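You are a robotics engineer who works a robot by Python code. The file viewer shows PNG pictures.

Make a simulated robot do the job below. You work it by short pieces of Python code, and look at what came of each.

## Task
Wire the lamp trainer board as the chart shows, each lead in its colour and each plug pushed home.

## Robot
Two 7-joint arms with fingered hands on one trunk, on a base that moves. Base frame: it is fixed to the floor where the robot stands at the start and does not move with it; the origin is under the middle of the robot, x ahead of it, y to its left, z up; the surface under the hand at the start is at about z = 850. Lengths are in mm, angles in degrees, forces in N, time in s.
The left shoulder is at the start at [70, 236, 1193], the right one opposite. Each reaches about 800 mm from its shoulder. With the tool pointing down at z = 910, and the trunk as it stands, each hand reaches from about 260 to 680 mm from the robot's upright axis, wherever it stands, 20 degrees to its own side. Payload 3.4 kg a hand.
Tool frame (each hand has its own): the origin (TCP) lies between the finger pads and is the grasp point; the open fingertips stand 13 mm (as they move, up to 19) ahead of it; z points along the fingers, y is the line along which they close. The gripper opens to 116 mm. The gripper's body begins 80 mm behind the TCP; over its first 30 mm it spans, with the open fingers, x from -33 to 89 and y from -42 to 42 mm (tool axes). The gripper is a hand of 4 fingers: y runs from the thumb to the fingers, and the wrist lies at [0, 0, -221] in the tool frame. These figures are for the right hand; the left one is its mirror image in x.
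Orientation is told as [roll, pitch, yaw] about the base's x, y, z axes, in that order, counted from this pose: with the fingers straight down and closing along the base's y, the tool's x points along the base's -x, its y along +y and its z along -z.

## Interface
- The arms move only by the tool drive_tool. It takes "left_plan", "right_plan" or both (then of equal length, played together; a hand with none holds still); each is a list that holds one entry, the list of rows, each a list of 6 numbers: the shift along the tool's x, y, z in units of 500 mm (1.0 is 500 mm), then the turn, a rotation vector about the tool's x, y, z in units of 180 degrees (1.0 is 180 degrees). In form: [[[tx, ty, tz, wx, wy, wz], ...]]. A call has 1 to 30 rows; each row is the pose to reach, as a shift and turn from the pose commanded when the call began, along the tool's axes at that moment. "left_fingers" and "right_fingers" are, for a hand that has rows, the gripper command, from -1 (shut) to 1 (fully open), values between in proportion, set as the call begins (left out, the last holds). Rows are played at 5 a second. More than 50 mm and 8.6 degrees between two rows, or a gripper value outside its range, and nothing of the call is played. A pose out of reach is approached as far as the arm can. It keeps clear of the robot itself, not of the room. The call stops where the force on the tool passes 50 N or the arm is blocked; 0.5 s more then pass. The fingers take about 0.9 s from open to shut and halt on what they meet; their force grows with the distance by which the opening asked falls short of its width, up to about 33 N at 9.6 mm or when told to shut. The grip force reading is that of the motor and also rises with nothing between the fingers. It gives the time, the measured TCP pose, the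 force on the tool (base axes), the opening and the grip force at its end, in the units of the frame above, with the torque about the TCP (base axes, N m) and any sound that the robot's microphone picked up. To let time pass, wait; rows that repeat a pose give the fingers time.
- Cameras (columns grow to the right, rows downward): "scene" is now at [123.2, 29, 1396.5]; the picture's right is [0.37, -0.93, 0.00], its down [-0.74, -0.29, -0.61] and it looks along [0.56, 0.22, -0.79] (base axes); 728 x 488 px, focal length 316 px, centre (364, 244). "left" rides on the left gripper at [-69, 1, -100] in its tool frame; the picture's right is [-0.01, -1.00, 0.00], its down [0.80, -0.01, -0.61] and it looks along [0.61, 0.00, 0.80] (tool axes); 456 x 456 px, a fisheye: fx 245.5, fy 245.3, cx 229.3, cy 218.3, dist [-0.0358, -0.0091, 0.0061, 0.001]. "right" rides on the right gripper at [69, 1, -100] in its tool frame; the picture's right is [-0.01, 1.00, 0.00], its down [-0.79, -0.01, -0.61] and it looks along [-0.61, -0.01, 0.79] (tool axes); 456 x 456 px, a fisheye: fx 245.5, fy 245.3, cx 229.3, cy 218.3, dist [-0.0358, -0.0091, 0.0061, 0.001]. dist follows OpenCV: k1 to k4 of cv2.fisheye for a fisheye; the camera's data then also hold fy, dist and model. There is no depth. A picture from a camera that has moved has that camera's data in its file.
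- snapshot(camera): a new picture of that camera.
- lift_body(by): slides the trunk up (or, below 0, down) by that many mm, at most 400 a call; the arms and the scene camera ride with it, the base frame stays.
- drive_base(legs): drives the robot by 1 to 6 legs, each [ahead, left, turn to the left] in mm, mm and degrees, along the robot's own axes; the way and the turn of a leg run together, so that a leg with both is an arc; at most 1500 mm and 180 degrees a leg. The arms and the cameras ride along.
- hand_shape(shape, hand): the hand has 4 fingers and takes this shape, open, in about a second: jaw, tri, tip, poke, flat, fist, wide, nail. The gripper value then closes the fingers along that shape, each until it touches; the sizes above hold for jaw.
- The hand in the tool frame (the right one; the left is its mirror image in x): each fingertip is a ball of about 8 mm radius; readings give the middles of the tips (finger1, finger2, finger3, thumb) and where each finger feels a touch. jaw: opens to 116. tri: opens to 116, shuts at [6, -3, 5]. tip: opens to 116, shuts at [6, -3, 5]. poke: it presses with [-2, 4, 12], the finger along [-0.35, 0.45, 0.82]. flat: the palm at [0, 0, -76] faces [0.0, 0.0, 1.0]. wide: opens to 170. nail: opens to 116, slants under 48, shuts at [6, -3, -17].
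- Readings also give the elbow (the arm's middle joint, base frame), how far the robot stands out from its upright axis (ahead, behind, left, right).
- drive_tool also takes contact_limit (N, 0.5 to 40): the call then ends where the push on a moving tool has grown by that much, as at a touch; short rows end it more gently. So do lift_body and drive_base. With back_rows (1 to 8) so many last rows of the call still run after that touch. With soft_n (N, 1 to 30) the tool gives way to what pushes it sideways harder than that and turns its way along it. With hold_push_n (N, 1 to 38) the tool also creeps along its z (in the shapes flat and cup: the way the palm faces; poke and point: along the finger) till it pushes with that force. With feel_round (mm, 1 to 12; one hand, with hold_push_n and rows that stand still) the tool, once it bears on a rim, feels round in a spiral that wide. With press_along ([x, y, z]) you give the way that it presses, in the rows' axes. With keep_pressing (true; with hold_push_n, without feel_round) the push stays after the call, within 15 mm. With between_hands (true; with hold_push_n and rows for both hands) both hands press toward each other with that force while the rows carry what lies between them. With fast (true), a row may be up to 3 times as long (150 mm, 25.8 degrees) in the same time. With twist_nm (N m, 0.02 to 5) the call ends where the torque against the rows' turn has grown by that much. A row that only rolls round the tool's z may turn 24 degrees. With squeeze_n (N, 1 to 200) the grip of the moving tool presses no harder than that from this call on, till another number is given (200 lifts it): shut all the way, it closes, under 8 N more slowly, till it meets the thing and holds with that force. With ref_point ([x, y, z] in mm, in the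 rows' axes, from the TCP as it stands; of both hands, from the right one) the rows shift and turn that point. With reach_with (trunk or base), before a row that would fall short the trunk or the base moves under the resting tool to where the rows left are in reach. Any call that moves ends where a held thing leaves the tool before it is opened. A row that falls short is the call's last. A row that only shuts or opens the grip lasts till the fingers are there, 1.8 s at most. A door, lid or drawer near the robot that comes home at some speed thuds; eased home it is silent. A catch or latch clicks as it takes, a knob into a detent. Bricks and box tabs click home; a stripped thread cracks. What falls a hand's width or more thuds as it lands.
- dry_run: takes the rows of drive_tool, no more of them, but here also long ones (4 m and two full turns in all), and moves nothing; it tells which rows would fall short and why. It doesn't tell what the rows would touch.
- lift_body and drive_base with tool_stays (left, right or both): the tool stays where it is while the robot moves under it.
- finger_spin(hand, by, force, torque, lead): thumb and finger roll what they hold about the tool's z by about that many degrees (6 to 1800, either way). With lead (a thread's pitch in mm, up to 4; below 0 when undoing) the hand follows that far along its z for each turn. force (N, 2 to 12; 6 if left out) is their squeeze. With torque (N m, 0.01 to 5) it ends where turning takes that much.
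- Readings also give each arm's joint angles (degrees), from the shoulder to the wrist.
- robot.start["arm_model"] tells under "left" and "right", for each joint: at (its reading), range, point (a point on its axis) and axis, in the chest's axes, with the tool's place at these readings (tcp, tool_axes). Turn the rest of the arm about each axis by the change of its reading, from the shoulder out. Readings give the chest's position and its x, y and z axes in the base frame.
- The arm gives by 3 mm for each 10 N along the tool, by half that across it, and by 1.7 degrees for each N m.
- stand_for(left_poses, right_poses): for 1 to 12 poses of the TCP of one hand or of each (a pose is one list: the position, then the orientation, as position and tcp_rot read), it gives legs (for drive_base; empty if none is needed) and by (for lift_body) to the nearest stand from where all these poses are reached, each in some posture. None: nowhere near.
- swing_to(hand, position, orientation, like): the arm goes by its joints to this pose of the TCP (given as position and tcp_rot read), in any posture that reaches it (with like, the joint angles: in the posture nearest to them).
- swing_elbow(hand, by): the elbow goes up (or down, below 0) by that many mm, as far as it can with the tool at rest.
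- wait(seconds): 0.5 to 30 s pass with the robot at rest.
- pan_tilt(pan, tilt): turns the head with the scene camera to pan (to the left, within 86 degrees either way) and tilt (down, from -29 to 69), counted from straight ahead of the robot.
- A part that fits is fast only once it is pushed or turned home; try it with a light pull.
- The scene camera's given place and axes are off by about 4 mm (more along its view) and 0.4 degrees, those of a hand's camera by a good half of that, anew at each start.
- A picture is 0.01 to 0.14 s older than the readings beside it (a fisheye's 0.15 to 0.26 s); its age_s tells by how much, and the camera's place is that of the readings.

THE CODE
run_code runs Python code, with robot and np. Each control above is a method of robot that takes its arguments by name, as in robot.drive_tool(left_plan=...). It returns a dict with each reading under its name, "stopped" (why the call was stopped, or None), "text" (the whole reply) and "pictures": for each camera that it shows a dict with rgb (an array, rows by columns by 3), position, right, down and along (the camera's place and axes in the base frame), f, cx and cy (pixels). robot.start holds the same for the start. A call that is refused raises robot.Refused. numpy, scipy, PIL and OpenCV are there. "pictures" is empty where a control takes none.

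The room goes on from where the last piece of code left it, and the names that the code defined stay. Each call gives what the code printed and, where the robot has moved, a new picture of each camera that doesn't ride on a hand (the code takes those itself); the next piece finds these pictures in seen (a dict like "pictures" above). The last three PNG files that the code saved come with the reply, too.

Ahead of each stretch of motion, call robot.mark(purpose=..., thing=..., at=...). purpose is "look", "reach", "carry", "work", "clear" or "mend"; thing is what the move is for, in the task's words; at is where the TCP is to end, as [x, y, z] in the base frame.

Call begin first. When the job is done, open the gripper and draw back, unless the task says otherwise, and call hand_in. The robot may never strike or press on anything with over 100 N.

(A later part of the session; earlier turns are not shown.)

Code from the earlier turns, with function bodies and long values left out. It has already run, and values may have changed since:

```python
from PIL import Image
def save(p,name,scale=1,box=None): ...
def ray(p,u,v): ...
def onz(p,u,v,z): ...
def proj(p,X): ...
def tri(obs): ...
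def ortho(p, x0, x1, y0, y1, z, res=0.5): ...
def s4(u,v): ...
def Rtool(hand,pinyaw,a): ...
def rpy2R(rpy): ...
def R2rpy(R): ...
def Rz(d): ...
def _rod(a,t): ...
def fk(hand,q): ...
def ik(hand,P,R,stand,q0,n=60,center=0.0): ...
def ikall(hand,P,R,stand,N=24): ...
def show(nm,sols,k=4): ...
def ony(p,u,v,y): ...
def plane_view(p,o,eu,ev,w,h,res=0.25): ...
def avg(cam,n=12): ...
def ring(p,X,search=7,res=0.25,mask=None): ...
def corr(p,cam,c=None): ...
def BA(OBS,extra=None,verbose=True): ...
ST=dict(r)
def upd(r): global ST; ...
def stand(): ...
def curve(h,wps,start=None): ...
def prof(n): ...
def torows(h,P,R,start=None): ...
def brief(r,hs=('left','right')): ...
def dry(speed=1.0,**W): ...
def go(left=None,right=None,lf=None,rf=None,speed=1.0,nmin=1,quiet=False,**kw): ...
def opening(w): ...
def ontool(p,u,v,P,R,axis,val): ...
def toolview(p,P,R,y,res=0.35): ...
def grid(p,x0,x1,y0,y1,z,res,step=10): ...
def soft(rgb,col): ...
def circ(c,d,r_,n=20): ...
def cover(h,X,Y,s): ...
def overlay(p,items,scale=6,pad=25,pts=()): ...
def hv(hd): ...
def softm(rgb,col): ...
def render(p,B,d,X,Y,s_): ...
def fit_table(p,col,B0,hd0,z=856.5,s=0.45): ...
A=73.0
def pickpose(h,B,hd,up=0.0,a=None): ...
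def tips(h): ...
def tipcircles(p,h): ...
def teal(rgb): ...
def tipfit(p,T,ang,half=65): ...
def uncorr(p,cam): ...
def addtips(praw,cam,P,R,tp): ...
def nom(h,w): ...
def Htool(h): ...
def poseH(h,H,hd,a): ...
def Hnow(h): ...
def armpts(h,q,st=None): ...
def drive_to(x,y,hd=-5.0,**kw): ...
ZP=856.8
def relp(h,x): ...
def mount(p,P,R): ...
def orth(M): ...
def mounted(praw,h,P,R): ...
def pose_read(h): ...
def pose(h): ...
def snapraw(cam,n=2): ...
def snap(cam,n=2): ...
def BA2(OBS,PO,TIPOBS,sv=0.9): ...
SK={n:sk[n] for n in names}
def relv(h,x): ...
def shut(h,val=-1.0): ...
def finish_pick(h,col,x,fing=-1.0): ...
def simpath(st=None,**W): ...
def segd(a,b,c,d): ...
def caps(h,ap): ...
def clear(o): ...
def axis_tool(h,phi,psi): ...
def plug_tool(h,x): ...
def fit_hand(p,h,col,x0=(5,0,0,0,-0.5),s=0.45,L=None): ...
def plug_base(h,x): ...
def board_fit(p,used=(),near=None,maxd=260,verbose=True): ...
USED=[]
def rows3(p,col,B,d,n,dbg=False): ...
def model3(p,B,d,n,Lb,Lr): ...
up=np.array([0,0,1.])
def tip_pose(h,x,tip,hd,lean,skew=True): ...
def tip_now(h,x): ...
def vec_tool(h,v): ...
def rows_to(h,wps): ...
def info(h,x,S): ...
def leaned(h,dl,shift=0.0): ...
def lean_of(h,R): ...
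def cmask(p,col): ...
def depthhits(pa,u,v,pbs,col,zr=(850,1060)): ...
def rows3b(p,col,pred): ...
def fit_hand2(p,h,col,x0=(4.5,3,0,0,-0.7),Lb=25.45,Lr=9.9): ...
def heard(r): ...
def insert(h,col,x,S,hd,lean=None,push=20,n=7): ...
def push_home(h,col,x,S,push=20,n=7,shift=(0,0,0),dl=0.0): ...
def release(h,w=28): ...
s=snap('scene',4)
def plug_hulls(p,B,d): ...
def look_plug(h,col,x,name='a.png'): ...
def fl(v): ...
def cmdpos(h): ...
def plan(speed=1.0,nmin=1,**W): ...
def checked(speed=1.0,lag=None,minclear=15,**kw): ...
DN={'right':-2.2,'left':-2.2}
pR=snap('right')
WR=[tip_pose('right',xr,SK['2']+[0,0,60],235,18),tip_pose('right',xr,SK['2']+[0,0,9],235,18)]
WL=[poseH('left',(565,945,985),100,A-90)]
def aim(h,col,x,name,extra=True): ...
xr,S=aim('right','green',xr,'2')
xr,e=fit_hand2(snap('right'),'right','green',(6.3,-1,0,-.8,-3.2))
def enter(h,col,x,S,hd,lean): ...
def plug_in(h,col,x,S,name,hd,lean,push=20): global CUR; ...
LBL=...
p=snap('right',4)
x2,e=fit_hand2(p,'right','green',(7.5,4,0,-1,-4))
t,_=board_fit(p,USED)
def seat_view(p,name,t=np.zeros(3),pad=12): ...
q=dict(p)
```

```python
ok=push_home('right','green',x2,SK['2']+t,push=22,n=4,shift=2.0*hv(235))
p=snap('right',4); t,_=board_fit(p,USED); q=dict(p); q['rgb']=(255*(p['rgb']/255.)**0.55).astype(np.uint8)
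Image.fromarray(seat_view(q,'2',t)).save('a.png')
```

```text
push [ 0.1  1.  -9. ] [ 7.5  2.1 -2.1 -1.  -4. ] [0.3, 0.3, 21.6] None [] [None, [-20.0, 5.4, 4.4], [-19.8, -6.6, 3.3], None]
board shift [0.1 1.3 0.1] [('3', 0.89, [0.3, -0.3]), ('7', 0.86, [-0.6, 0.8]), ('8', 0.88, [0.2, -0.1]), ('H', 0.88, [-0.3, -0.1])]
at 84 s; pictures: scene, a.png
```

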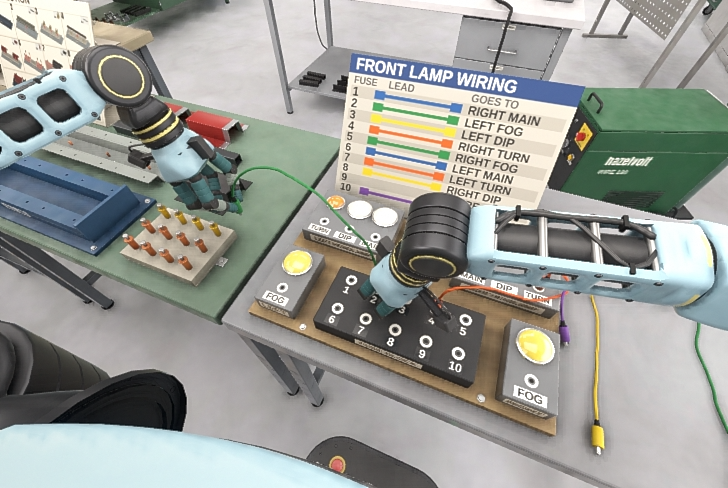

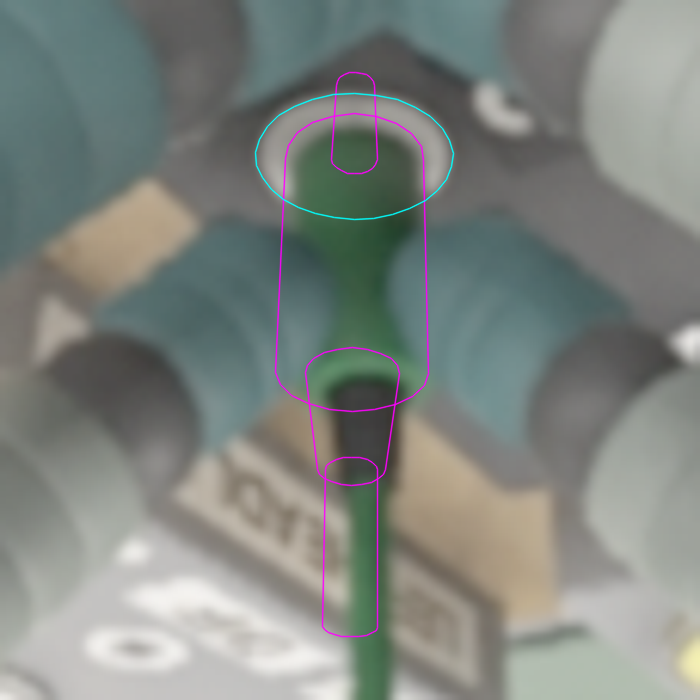

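```python
H=Hnow('right')
robot.mark(purpose="clear", thing="green plug in fuse 2", at=[520,560,1060])
release('right')
pL=snap('left'); xl,e=fit_hand2(pL,'left','green',(5,2,0,-1,-2.6)); print(xl,e,ST['left_touch'])
WR=[poseH('right',H+[-15,-22,85],235,-12),poseH('right',(540,540,1060),210,0)]
WL=[tip_pose('left',xl,SK['LF']+[45,45,55],108,17),tip_pose('left',xl,SK['LF']+[0,0,9],112,17)]
robot.mark(purpose="carry", thing="green lead to LEFT FOG", at=fl(WL[-1][0]))
r=checked(left=WL,right=WR,speed=.8,lag={'left':2})
if r: xl,S=aim('left','green',xl,'LF')
```

```text
[ 5.   2.9  0.4 -1.  -2.6] [-0.1  0.5 -0.4 12. ] [None, [19.1, 5.4, 3.7], [19.1, -8.5, 4.3], None]
left [464.4, 851.9, 933.9] [-0.6, 17.2, 112.0] F [-1.6, -0.1, -0.1] w 4.3 g 33.3 q [81.0, 104.0, -88.0, 144.0, 92.0, -68.0, -114.0]
right [520.1, 528.5, 1065.3] [0.1, 0.2, 30.3] F [0.4, 0.2, 1.6] w 28.1 g 0.0 q [103.0, 26.0, -83.0, 106.0, 105.0, -99.0, -44.0]
t 87.1 stopped None chest [132.3, 600.3, 1173.7] ['left_touch: [-, [19.4, 6.0, 4.1], [18.4, -8.3, 3.8], -]', "left joints allow a turn about the tool's z of: [50.0, -280.0]", "right joints allow a turn about the tool's z of: [250.0, -130.0]"]
no rings
[ 4.8  2.9  2.5 -0.8 -2.6] [-0.1  0.5 -0.4  6. ] tip-socket [-2.2  1.4  5.8] axis [-0.049, 0.031, -0.998]
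at 87 s; pictures: scene, a.png, h.png
```

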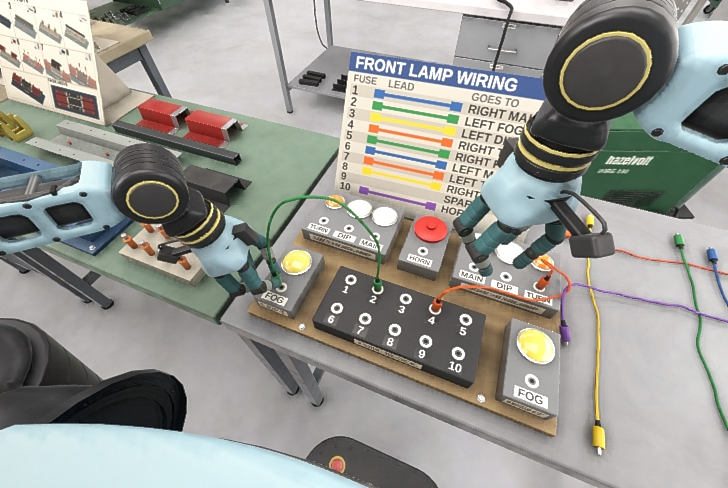

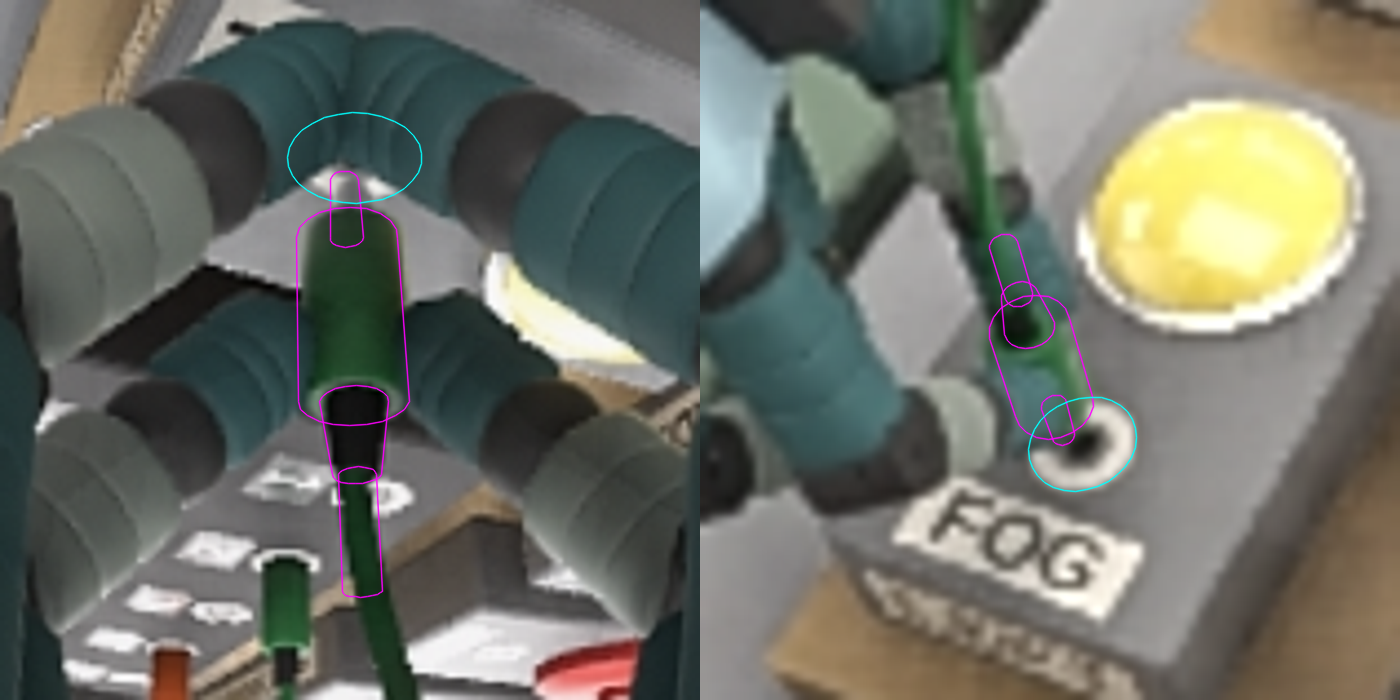

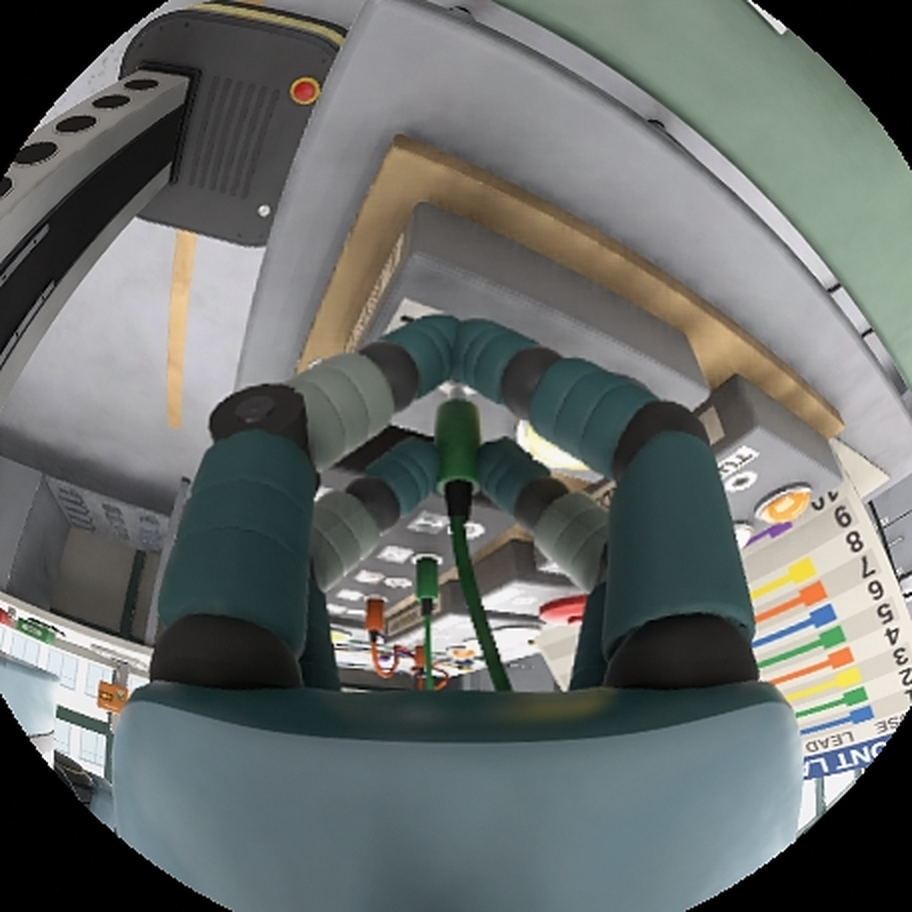

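```python
xl[2]=1.5
ok=plug_in('left','green',xl,S,'LF',110,17.5)
```

```text
enter [ 0.2 -1.4 -2.5] [ 4.9  3.   1.  -1.1 -2.6] F [0.7, 0.8, 1.9] False [] [None, [18.9, 6.1, 4.3], [18.6, -8.8, 3.5], None]
push [-0.8 -0.7 -8.5] [ 5.6  4.1  0.1 -1.3 -2.6] [-0.2, 0.4, 18.0] None [] [None, [18.9, 6.6, 3.0], [19.9, -7.7, 4.0], None]
at 90 s; pictures: scene, b.png, a.png
```

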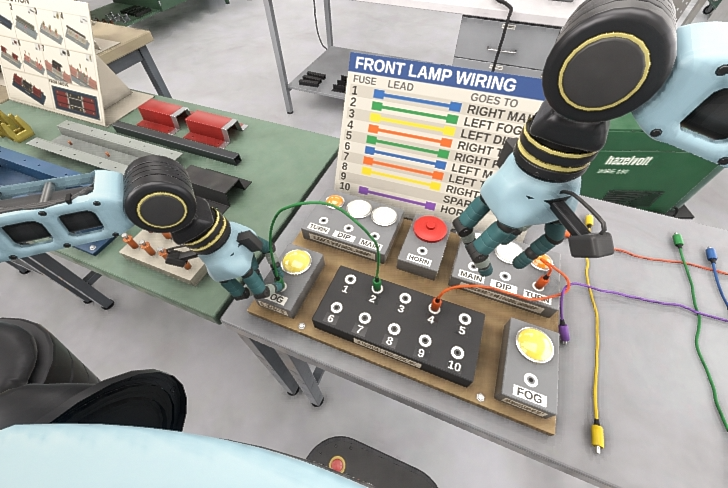

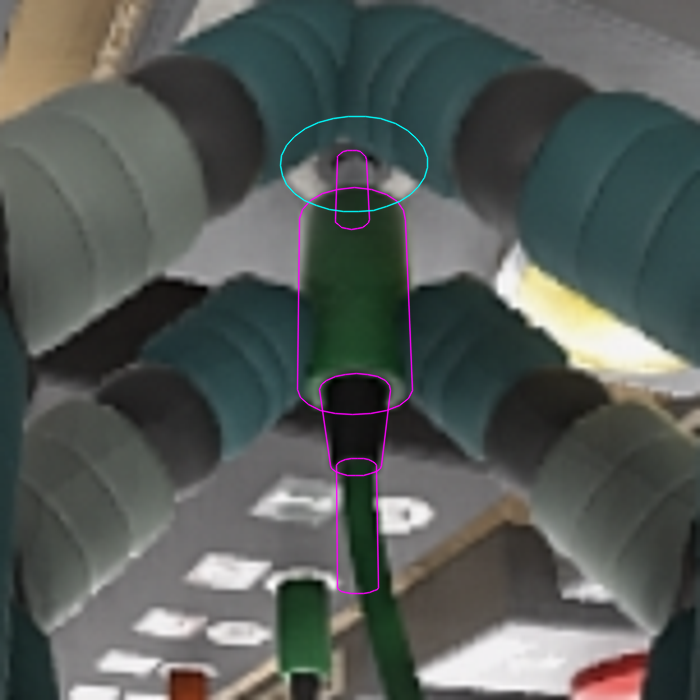

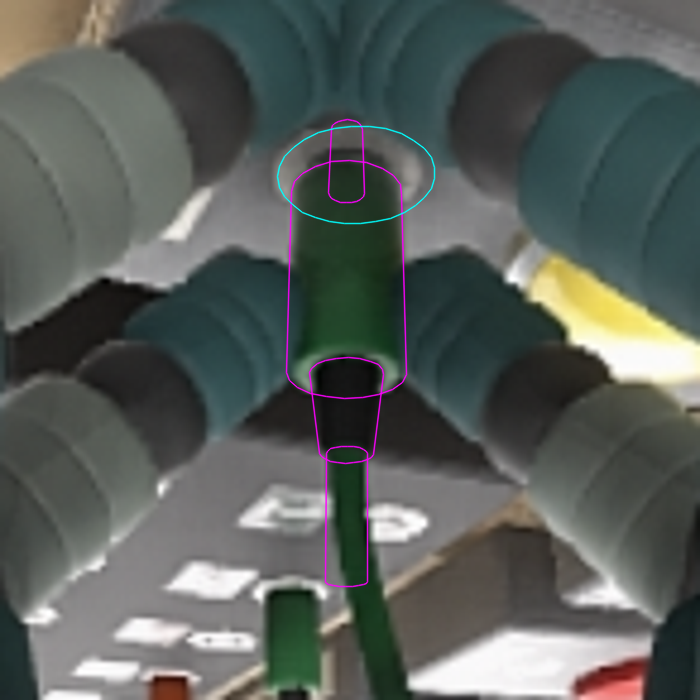

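```python
ok=push_home('left','green',np.array([5.6,4.1,0.1,-1.3,-2.6]),SK['LF'],push=25,n=6,shift=0.8*hv(110))
```

```text
push [ 2.   0.  -8.8] [ 5.7  4.4 -0.5 -1.3 -2.6] [0.6, -2.8, 23.9] None [] [None, [18.8, 6.0, 2.6], [18.8, -8.2, 4.1], None]
at 92 s; pictures: scene, a.png
```

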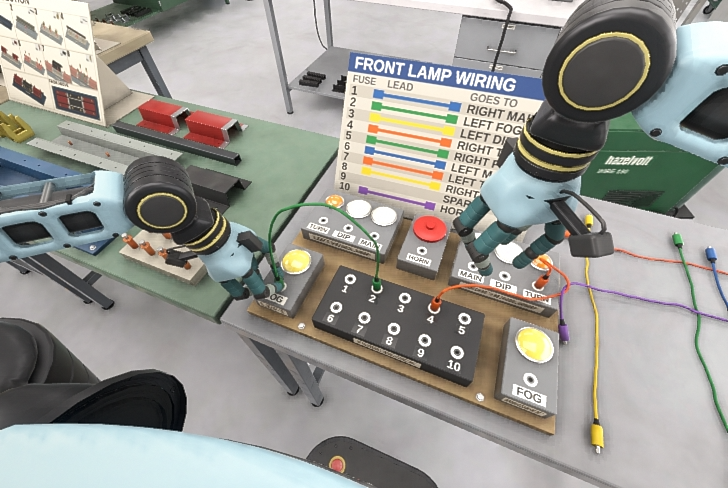

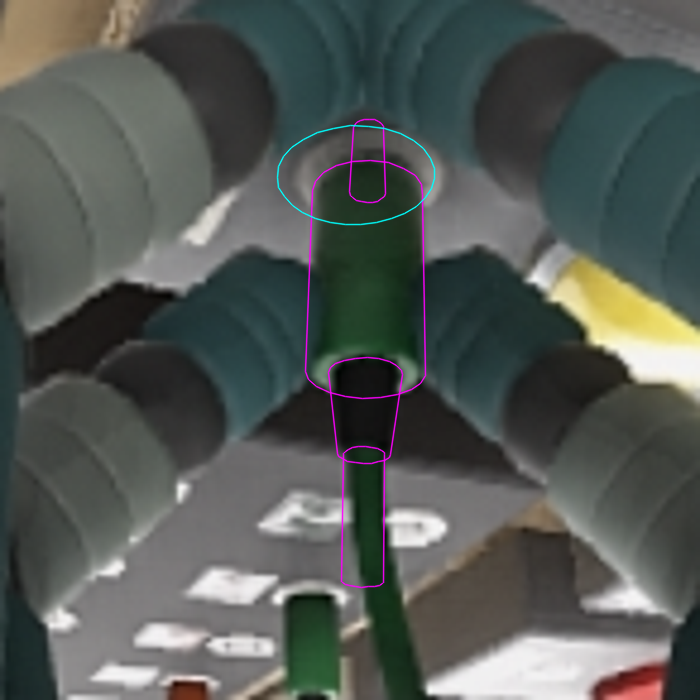

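```python
def force_at(h):
    F=np.array(ST[h+'_wrist_force']); T=np.array(ST[h+'_ft_torque'])*1000; P,R=pose(h)
    H=R@Htool(h); Tr=T-np.cross(H,F); sx=1 if h=='right' else -1; c=R@np.array([sx,0,0.]); c[2]=0; c/=np.linalg.norm(c)
    return 'push acts %.0f mm from the pinch toward the free pair (Fz %.1f)'%(Tr@np.cross(c,[0,0,1])/F[2],F[2])
print(ST['left_ft_torque'],ST['left_wrist_force'],force_at('left'),lean_of('left',pose('left')[1])); print(tips('left')-SK['LF'])
```

```text
[0.02, 0.0, 0.11] [0.6, -2.8, 23.9] push acts 20 mm from the pinch toward the free pair (Fz 23.9) 17.264104069590335
[[-16.2  32.5  10.4]
 [ -9.8  -3.8  22.3]
 [ 11.2   4.2  21.3]
 [ -6.9  35.6  12.6]]
at 92 s; pictures: none, as the robot has not moved
```

```python
def push_home(h,col,x,S,push=20,n=7,shift=(0,0,0),dl=0.0):
    W=[]
    for i in range(n):
        u=min(1,(i+1)/3); P,R=leaned(h,dl*u); W.append((P+np.array(shift)*min(1,i+1),R))
    r=upd(robot.drive_tool(**{h+'_plan':rows_to(h,W)},hold_push_n=push,press_along=vec_tool(h,[0,0,-1])))
    p=snap(h); x2,e=fit_hand2(p,h,col,x); ok=any('snap' in l for l in heard(r))
    print('push',np.round(tip_now(h,x2)-S,1),x2,ST[h+'_wrist_force'],r['stopped'],heard(r),force_at(h),'lean %.1f'%lean_of(h,pose(h)[1]))
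    Image.fromarray(overlay(p,[plug_base(h,x2)],pad=25,pts=[circ(S,up,10,30)])).save('a.png'); return ok
ok=push_home('left','green',np.array([5.6,4.1,0.1,-1.3,-2.6]),SK['LF'],push=20,n=6,dl=-5,shift=0.7*hv(110))
```

```text
push [  1.3   0.2 -10.3] [ 6.  -2.5  2.6 -1.6 -2.6] [2.4, -0.6, 20.8] None ['heard: snap'] push acts 3 mm from the pinch toward the free pair (Fz 20.8) lean 13.0
at 93 s; pictures: scene, a.png
```

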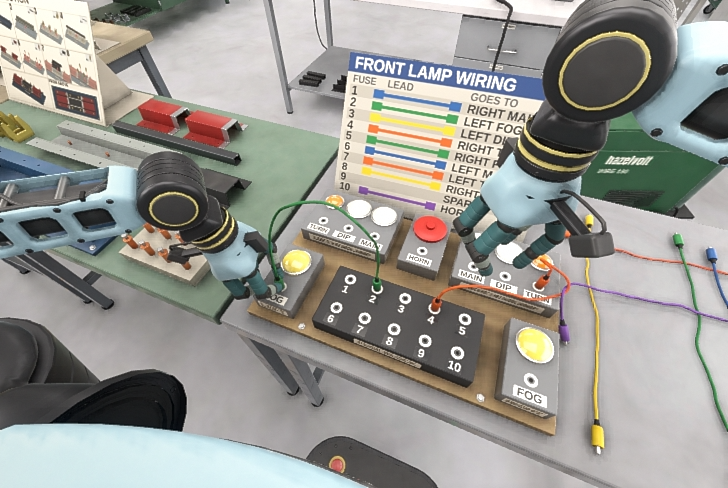

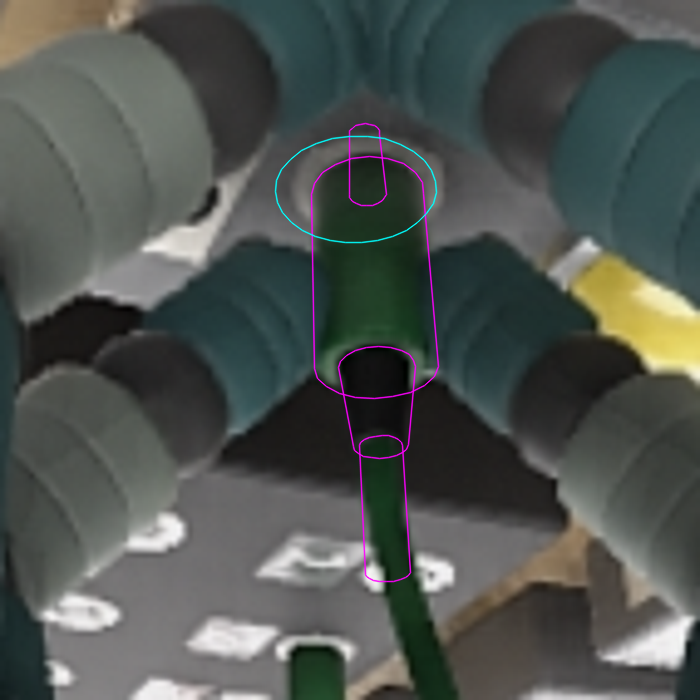

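```python
USED.append('LF')
xp,e=fit_table(s,'purple',(657,46),-97,z=ZP+1); print(xp,e)
P,R=pickpose('right',xp[:2],xp[2],1)
for st in [stand(),(150,520,-5,1174),(160,440,-5,1174),(160,360,-5,1174),(160,280,-5,1174)]:
    show(str(np.round(st)),ikall('right',P,R,st,16),3)
for st in [(60,100,-5,1174),(120,130,-5,1174),(120,200,-5,1174),(160,200,-5,1174)]:
    show('L'+str(st),ikall('left',*pickpose('left',(552,272),65),st,16),3)
```

```text
[ 655.6   46.9 -101. ] 0.07467906144718918
[ 126.  599.   -5. 1174.] 4
    [  73.   19. -121.   26. -133.   91.   32.] m 24 elbow [ 425.  273. 1083.]
    [55. -1. 35. 27. 76. 79. 10.] m 22 elbow [ 415.  328. 1035.]
    [  60.   19.  -63.   26.   -7.  -95. -159.] m 13 elbow [ 411.  273. 1051.]
[ 150  520   -5 1174] 4
    [38. -7. 11. 51. 95. 92.  2.] m 16 elbow [395. 290. 978.]
    [  80.   21. -126.   51. -127.  105.   45.] m 10 elbow [ 451.  179. 1113.]
    [  87.  -18.  145.   51.  144.  -70. -140.] m 2 elbow [ 471.  323. 1136.]
[ 160  440   -5 1174] 4
    [ 34. -14.   4.  55.  93. 100.   3.] m 9 elbow [391. 246. 971.]
    [  82.   13. -129.   55. -118.  111.   53.] m 4 elbow [ 474.  134. 1120.]
    [  79.   15. -122.   55.   55. -114. -129.] m 1 elbow [ 470.  128. 1110.]
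[ 160  360   -5 1174] 4
    [ 37. -19.  -2.  48.  95. 108.   9.] m 4 elbow [398. 194. 986.]
    [  80.    1. -130.   48.   69. -115. -126.] m 0 elbow [ 480.  113. 1111.]
    [  80.    1. -130.   48. -112.  115.   54.] m 0 elbow [ 479.  112. 1111.]
[ 160  280   -5 1174] 2
    [  75.  -18. -143.   26.   82. -115. -132.] m 0 elbow [ 460.  118. 1088.]
    [  75.  -18. -142.   26.  -99.  115.   48.] m 0 elbow [ 461.  118. 1088.]
L(60, 100, -5, 1174) 4
    [  8. -13. -26.  87.  97.  99.  -8.] m 10 elbow [208. 247. 917.]
    [  92.    1. -138.   87. -112.  110.   70.] m 5 elbow [ 425.  290. 1165.]
    [  91.    3. -135.   87.   65. -113. -111.] m 2 elbow [ 426.  299. 1157.]
L(120, 130, -5, 1174) 3
    [ -2. -16. -32.  93.  91. 103.  -7.] m 7 elbow [221. 267. 915.]
    [  95.   -7. -139.   93. -100.  112.   81.] m 3 elbow [ 478.  283. 1174.]
    [  93.   -6. -138.   93.   78. -113.  -99.] m 2 elbow [ 479.  288. 1170.]
L(120, 200, -5, 1174) 3
    [  6. -23. -37.  78.  91. 110.  -1.] m 0 elbow [251. 302. 933.]
    [  90.  -18. -137.   78.   82. -115. -105.] m 0 elbow [ 458.  304. 1155.]
    [  90.  -18. -137.   78.  -98.  115.   75.] m 0 elbow [ 458.  304. 1155.]
L(160, 200, -5, 1174) 3
    [  92.  -21. -137.   85.  -91.  115.   83.] m 0 elbow [ 492.  293. 1164.]
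    [  92.  -20. -137.   85.   89. -115.  -97.] m 0 elbow [ 493.  293. 1164.]
    [ -3. -23. -40.  85.  86. 110.  -2.] m 0 elbow [253. 304. 929.]
at 93 s; pictures: none, as the robot has not moved
```

```python
H=Hnow('left')
robot.mark(purpose="clear", thing="green plug in LEFT FOG", at=[500,880,1130])
release('left')
WL=[poseH('left',H+[-5,35,90],108,-10),poseH('left',(520,890,1140),95,5)]
WR=[poseH('right',(620,300,1060),240,25),pickpose('right',xp[:2],xp[2],90,66),pickpose('right',xp[:2],xp[2],24)]
o=simpath(left=WL,right=WR); clear(o)
for a in o['right']: print(np.round(a[0]),round(a[1],1),np.round(a[3][2][5]),np.round(a[3][2][3]))
dry(left=WL,right=WR+[pickpose('right',xp[:2],xp[2],0)])
```

```text
left max err 0.0 min margin 0 end q [ 140.   74. -109.  114.  112. -115. -129.] elbow [ 312. 1077. 1247.]
right max err 0.0 min margin 2 end q [  79.   24. -123.   38.   48.  -95. -146.] elbow [ 425.  249. 1109.]
clearance [271. 318. 365. 411. 452. 488. 505. 524. 545. 564. 580. 588. 584. 574. 566.]
[ 104.   28.  -86.  102.  106. -100.  -51.] 0.0 [ 539.  513. 1288.] [ 420.  237. 1239.]
[ 106.   30.  -89.   98.  107. -104.  -63.] 0.0 [ 568.  484. 1289.] [ 413.  226. 1244.]
[ 108.   32.  -93.   93.  107. -107.  -76.] 0.0 [ 595.  456. 1288.] [ 407.  219. 1249.]
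[ 110.   33.  -97.   87.  105. -110.  -89.] 0.0 [ 619.  428. 1285.] [ 403.  216. 1253.]
[ 111.   33. -102.   82.  103. -112. -102.] 0.0 [ 640.  400. 1281.] [ 400.  214. 1258.]
[ 113.   33. -107.   77.   99. -113. -114.] 0.0 [ 657.  372. 1274.] [ 398.  212. 1261.]
[ 114.   33. -112.   74.   94. -113. -124.] 0.0 [ 670.  350. 1261.] [ 398.  213. 1262.]
[ 113.   33. -117.   71.   89. -112. -131.] 0.0 [ 679.  325. 1241.] [ 398.  210. 1259.]
[ 112.   34. -120.   68.   83. -110. -137.] 0.0 [ 687.  299. 1217.] [ 398.  207. 1251.]
[ 109.   35. -123.   65.   76. -107. -143.] 0.0 [ 693.  273. 1187.] [ 400.  204. 1238.]
[ 105.   35. -125.   61.   69. -103. -147.] 0.0 [ 696.  250. 1148.] [ 404.  203. 1220.]
[  99.   34. -127.   57.   62.  -99. -149.] 0.0 [ 696.  235. 1100.] [ 409.  205. 1197.]
[  93.   32. -127.   53.   55.  -98. -147.] 0.0 [ 693.  239. 1044.] [ 416.  214. 1168.]
[  84.   27. -125.   45.   51.  -96. -146.] 0.0 [695. 245. 994.] [ 423.  234. 1133.]
[  79.   24. -123.   38.   48.  -95. -146.] 0.0 [695. 249. 966.] [ 425.  249. 1109.]
15 every row is in reach
left fingertips at the last pose, as now bent (base frame): [[492.0, 927.0, 1142.0], [496.0, 889.0, 1139.0], [540.0, 893.0, 1139.0], [537.0, 930.0, 1144.0]]
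right fingertips at the last pose, as now bent (base frame): [[630.0, 36.0, 892.0], [632.0, 46.0, 856.0], [675.0, 38.0, 856.0], [673.0, 27.0, 891.0]]
at 94 s; pictures: scene
```

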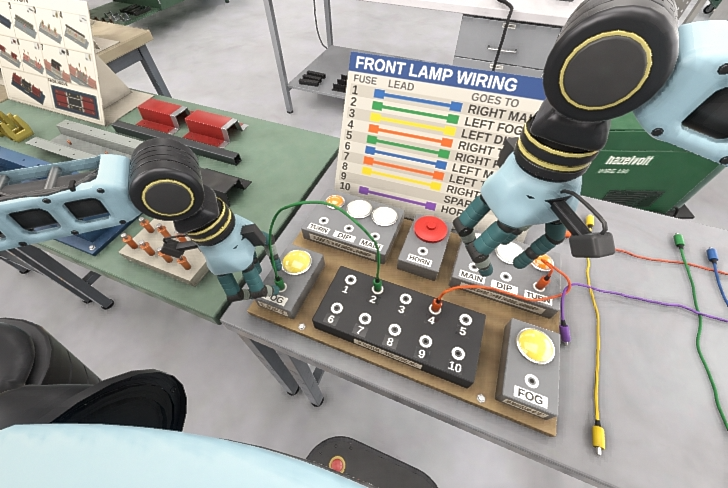

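```python
WL=[poseH('left',H+[-5,35,90],108,-10),poseH('left',(530,890,1120),95,-2)]
robot.mark(purpose="reach", thing="purple lead, right plug", at=fl(pickpose('right',xp[:2],xp[2])[0]))
r=checked(left=WL,right=WR,rf=opening(25))
xp,e=look_plug('right','purple',xp); save(snap('right'),'r.png',2)
```

```text
left [525.9, 908.2, 1123.1] [-0.3, 1.9, 95.2] F [0.1, -0.5, 0.4] w 28.9 g 0.0 q [99.0, 79.0, -67.0, 115.0, 107.0, -116.0, -129.0]
right [654.5, 38.6, 897.4] [0.0, 72.9, 78.6] F [0.3, 0.2, -0.3] w 25.9 g 0.0 q [80.0, 23.0, -126.0, 38.0, 51.0, -94.0, -145.0]
t 98.8 stopped None chest [133.5, 600.1, 1175.2] ["left joints allow a turn about the tool's z of: [40.0, -300.0]", "right joints allow a turn about the tool's z of: [330.0, -30.0]"]
right [ 656.9   46.9 -101.7] 0.13 back 7.4 side -0.9 up 21.4 dyaw 0.4
at 99 s; pictures: scene, a.png, r.png
```

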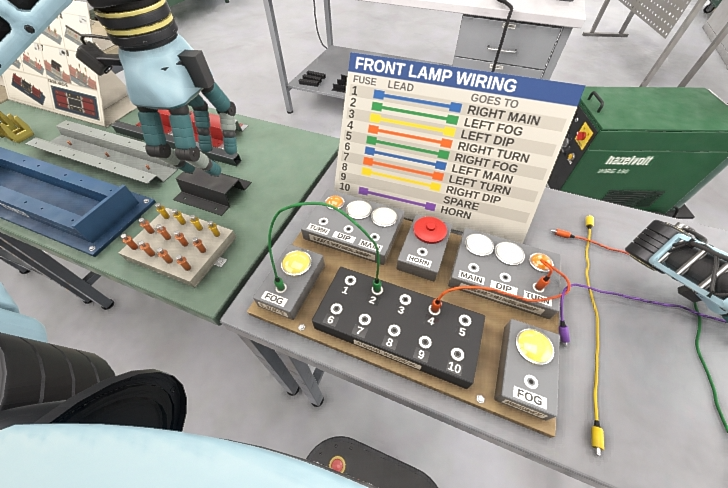

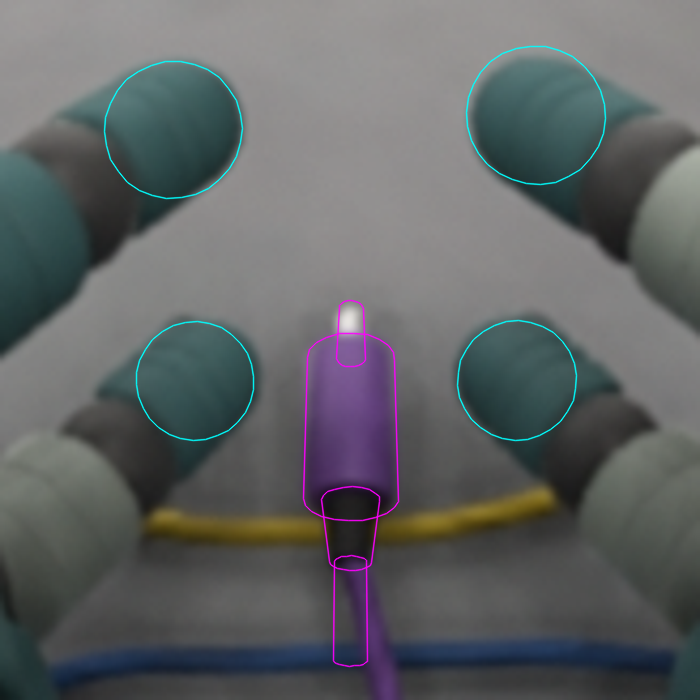

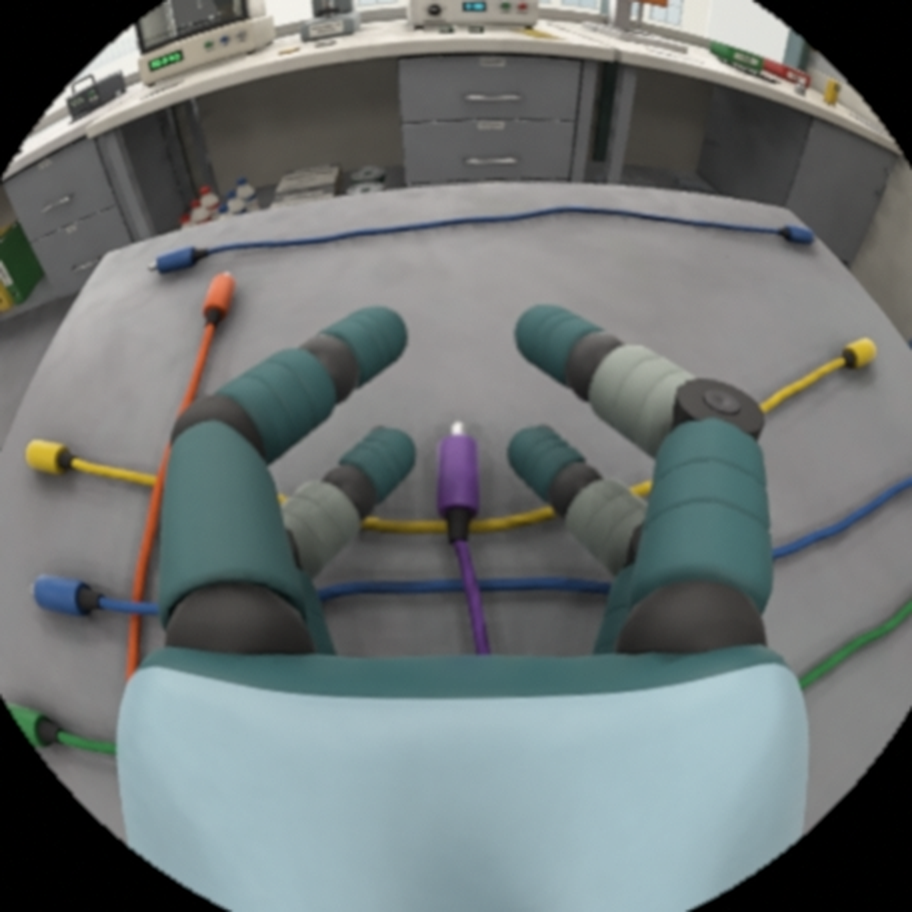

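```python
def finish_pick(h,col,x,fing=-1.0,dz=-0.9,upmax=2.6):
    r=go(**{h:[pickpose(h,x[:2],x[2],dz)]},nmin=3,contact_limit=4,quiet=True)
    p=snap(h); x,e=fit_table(p,col,x[:2],x[2],z=ZP); v=relv(h,x); print(r['stopped'],x,round(e,2),relp(h,x),ST[h+'_wrist_force'])
    im=overlay(p,[(np.r_[x[:2],ZP],hv(x[2]))],pad=10,pts=tipcircles(p,h))
    ok=3.0<v[0]<6.8 and abs(v[1])<2.6 and v[2]<upmax and e<0.2
    if ok:
        r=shut(h,fing); brief(r,[h]); p=snap(h)
        im=np.hstack([im,overlay(p,[(np.r_[x[:2],ZP],hv(x[2]))],pad=10,pts=tipcircles(p,h))])
    Image.fromarray(im).save('a.png'); return ok,x
ok,xp=finish_pick('right','purple',xp,dz=0.0,upmax=3.5)
```

```text
None [ 656.9   47.9 -101.5] 0.15 back 4.3 side -1.2 up 2.8 dyaw -0.5 [0.3, 0.1, 1.4]
right [654.0, 42.6, 879.3] [0.2, 73.0, 78.1] F [0.3, 0.1, 2.1] w 0.0 g 17.9 q [75.0, 19.0, -125.0, 29.0, 52.0, -92.0, -147.0]
t 102.0 stopped None chest [133.3, 600.2, 1175.2] ["right joints allow a turn about the tool's z of: [320.0, -20.0]"]
at 102 s; pictures: scene, a.png
```

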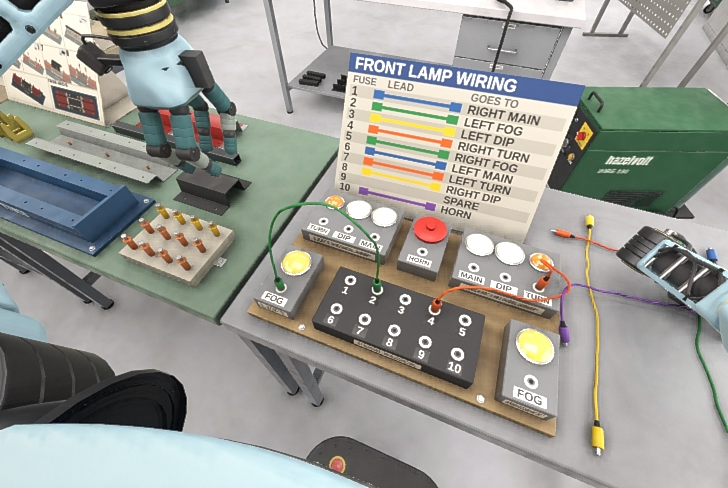

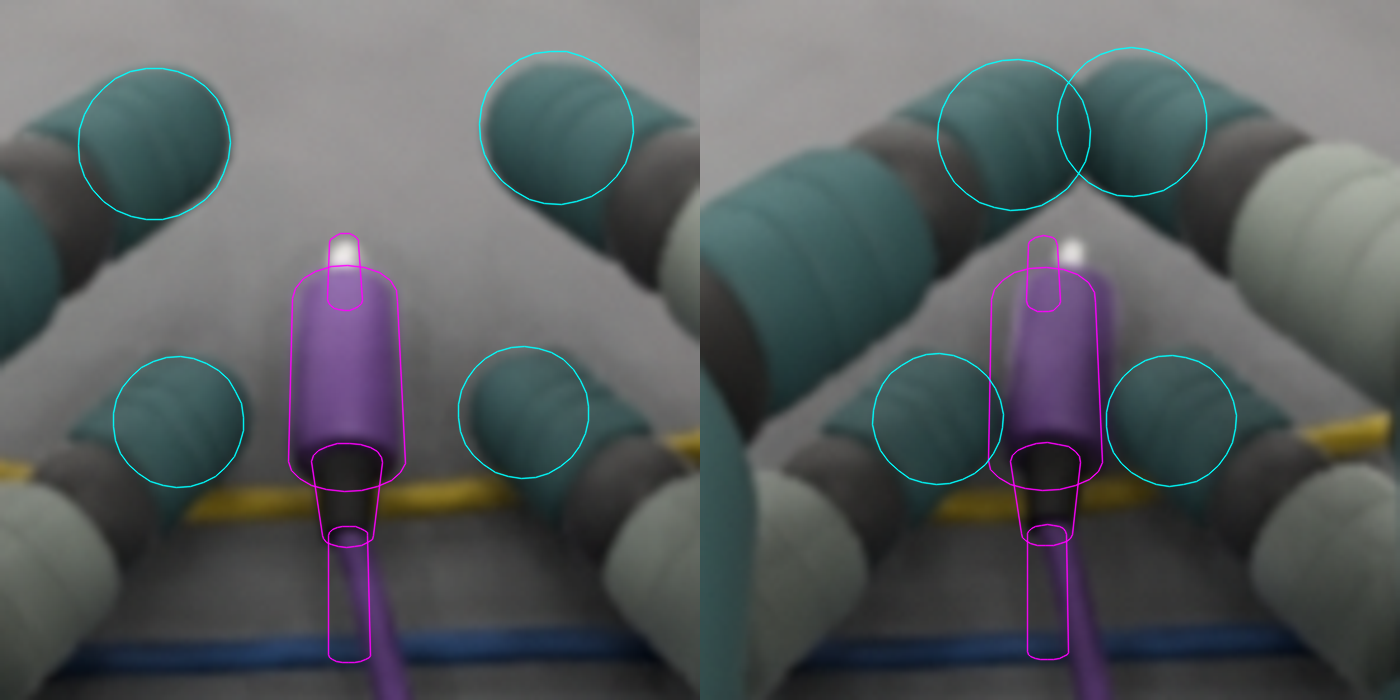

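```python
print(ST['right_fingertips'],r['text'][-600:] if r else '')
r=upd(robot.wait(seconds=0.5)); brief(r,['right']); print(ST['right_fingertips'],ST['right_ft_torque'],r.get('right_touch'))
p=snap('right'); Image.fromarray(overlay(p,[(np.r_[xp[:2],ZP],hv(xp[2]))],pad=10,pts=tipcircles(p,'right'))).save('a.png')
```

```text
[[18.9, 8.3, 8.0], [-19.3, 14.0, 4.5], [-18.8, -14.5, 4.6], [18.4, -4.2, 6.1]]  [[19.6, 20.8, 4.7], [-18.8, 21.5, 3.8], [-19.3, -21.7, 4.9], [17.9, -20.8, 5.2]]
right_joint angles: [79.5, 23.4, -126.3, 37.5, 51.2, -93.9, -145.2]
right_elbow: [424.7, 254.1, 1111.2]
left joints allow a turn about the tool's z of: [40.0, -300.0]
right joints allow a turn about the tool's z of: [330.0, -30.0]
trunk travel left (down, up): [-682.0, 258.0]
robot x, y, heading: [128.3, 602.1, -4.4]
stands out: [644.0, 263.0, 567.0, 542.0]
chest position: [133.5, 600.1, 1175.2]
chest axes: [[0.9968, -0.0802, -0.0028], [0.0802, 0.9968, -0.0005], [0.0028, 0.0003, 1.0]]
head pan, tilt: [21.6, 52.5]
right [653.8, 42.2, 880.3] [0.0, 73.0, 78.2] F [0.7, 0.2, 2.9] w 0.0 g 33.3 q [75.0, 19.0, -125.0, 29.0, 52.0, -92.0, -147.0]
t 103.1 stopped None chest [133.1, 600.6, 1175.2] ['right_touch: [-, [-20.4, 6.7, 5.0], [-20.0, -6.5, 4.1], -]']
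[[18.8, 6.3, 6.0], [-19.0, 11.6, 4.0], [-18.9, -10.2, 3.6], [18.5, -2.3, 5.0]] [0.02, -0.02, 0.0] [None, [-20.4, 6.7, 5.0], [-20.0, -6.5, 4.1], None]
at 103 s; pictures: scene, a.png
```

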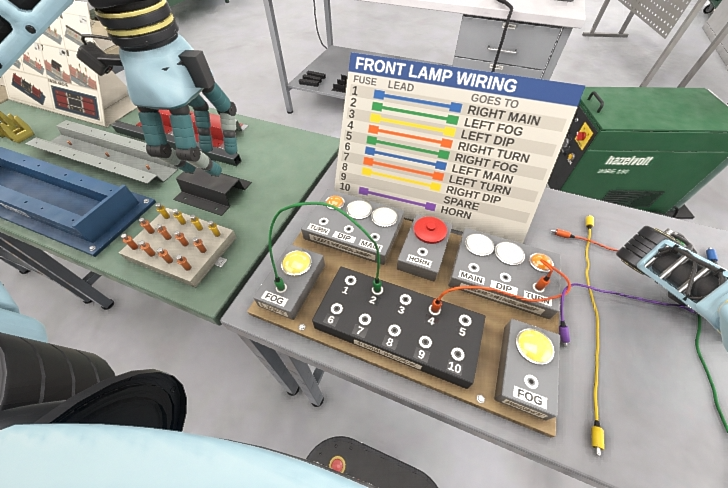

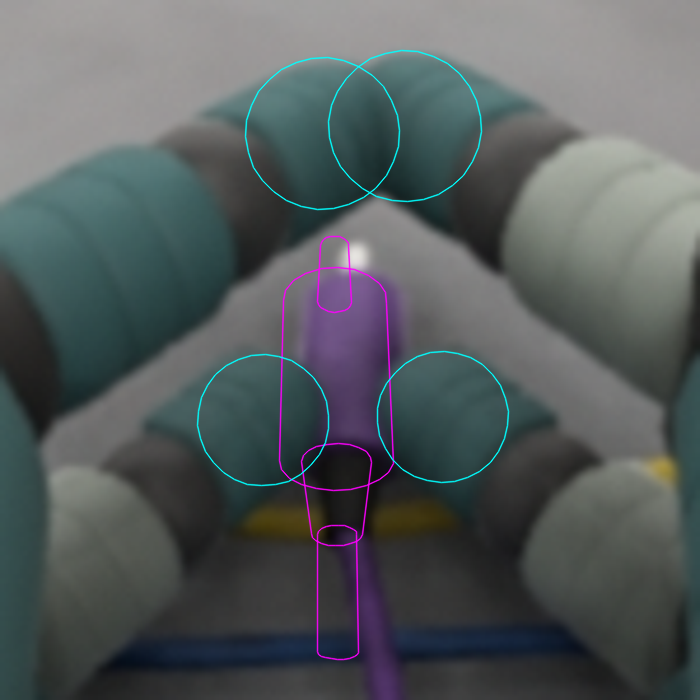

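```python
DN['right']=-3.0
H=Hnow('right')
robot.mark(purpose="mend", thing="purple lead: draw its end out of the orange cord", at=[640,-110,950])
r=checked(right=[poseH('right',H+[0,0,30],258,70),poseH('right',H+[-12,-10,70],255,55)],speed=.8)
print(ST['right_touch'])
r=drive_to(128,455); brief(r,['right'])
s=snap('scene'); save(s,'s.png',4,(330,180,660,420)); save(snap('right'),'r.png',2)
```

```text
right [642.5, 29.2, 949.1] [0.1, 55.0, 75.5] F [-0.4, 0.8, -1.0] w 0.0 g 32.8 q [92.0, 39.0, -117.0, 56.0, 58.0, -96.0, -150.0]
t 104.6 stopped None chest [133.3, 599.8, 1175.2] ['right_touch: [-, [-20.2, 6.5, 5.2], [-20.4, -6.2, 4.1], -]', "right joints allow a turn about the tool's z of: [340.0, -20.0]"]
[None, [-20.2, 6.5, 5.2], [-20.4, -6.2, 4.1], None]
stand [ 128.9  454.9   -4.3 1174.9] None
right [646.7, -113.1, 948.0] [0.1, 55.0, 75.7] F [0.9, 0.3, 0.4] w 0.0 g 33.4 q [92.0, 39.0, -117.0, 56.0, 58.0, -96.0, -150.0]
t 106.7 stopped None chest [134.4, 454.9, 1174.9] ['right_touch: [-, [-19.7, 6.7, 4.2], [-19.6, -5.5, 4.0], -]']
at 107 s; pictures: scene, s.png, r.png
```

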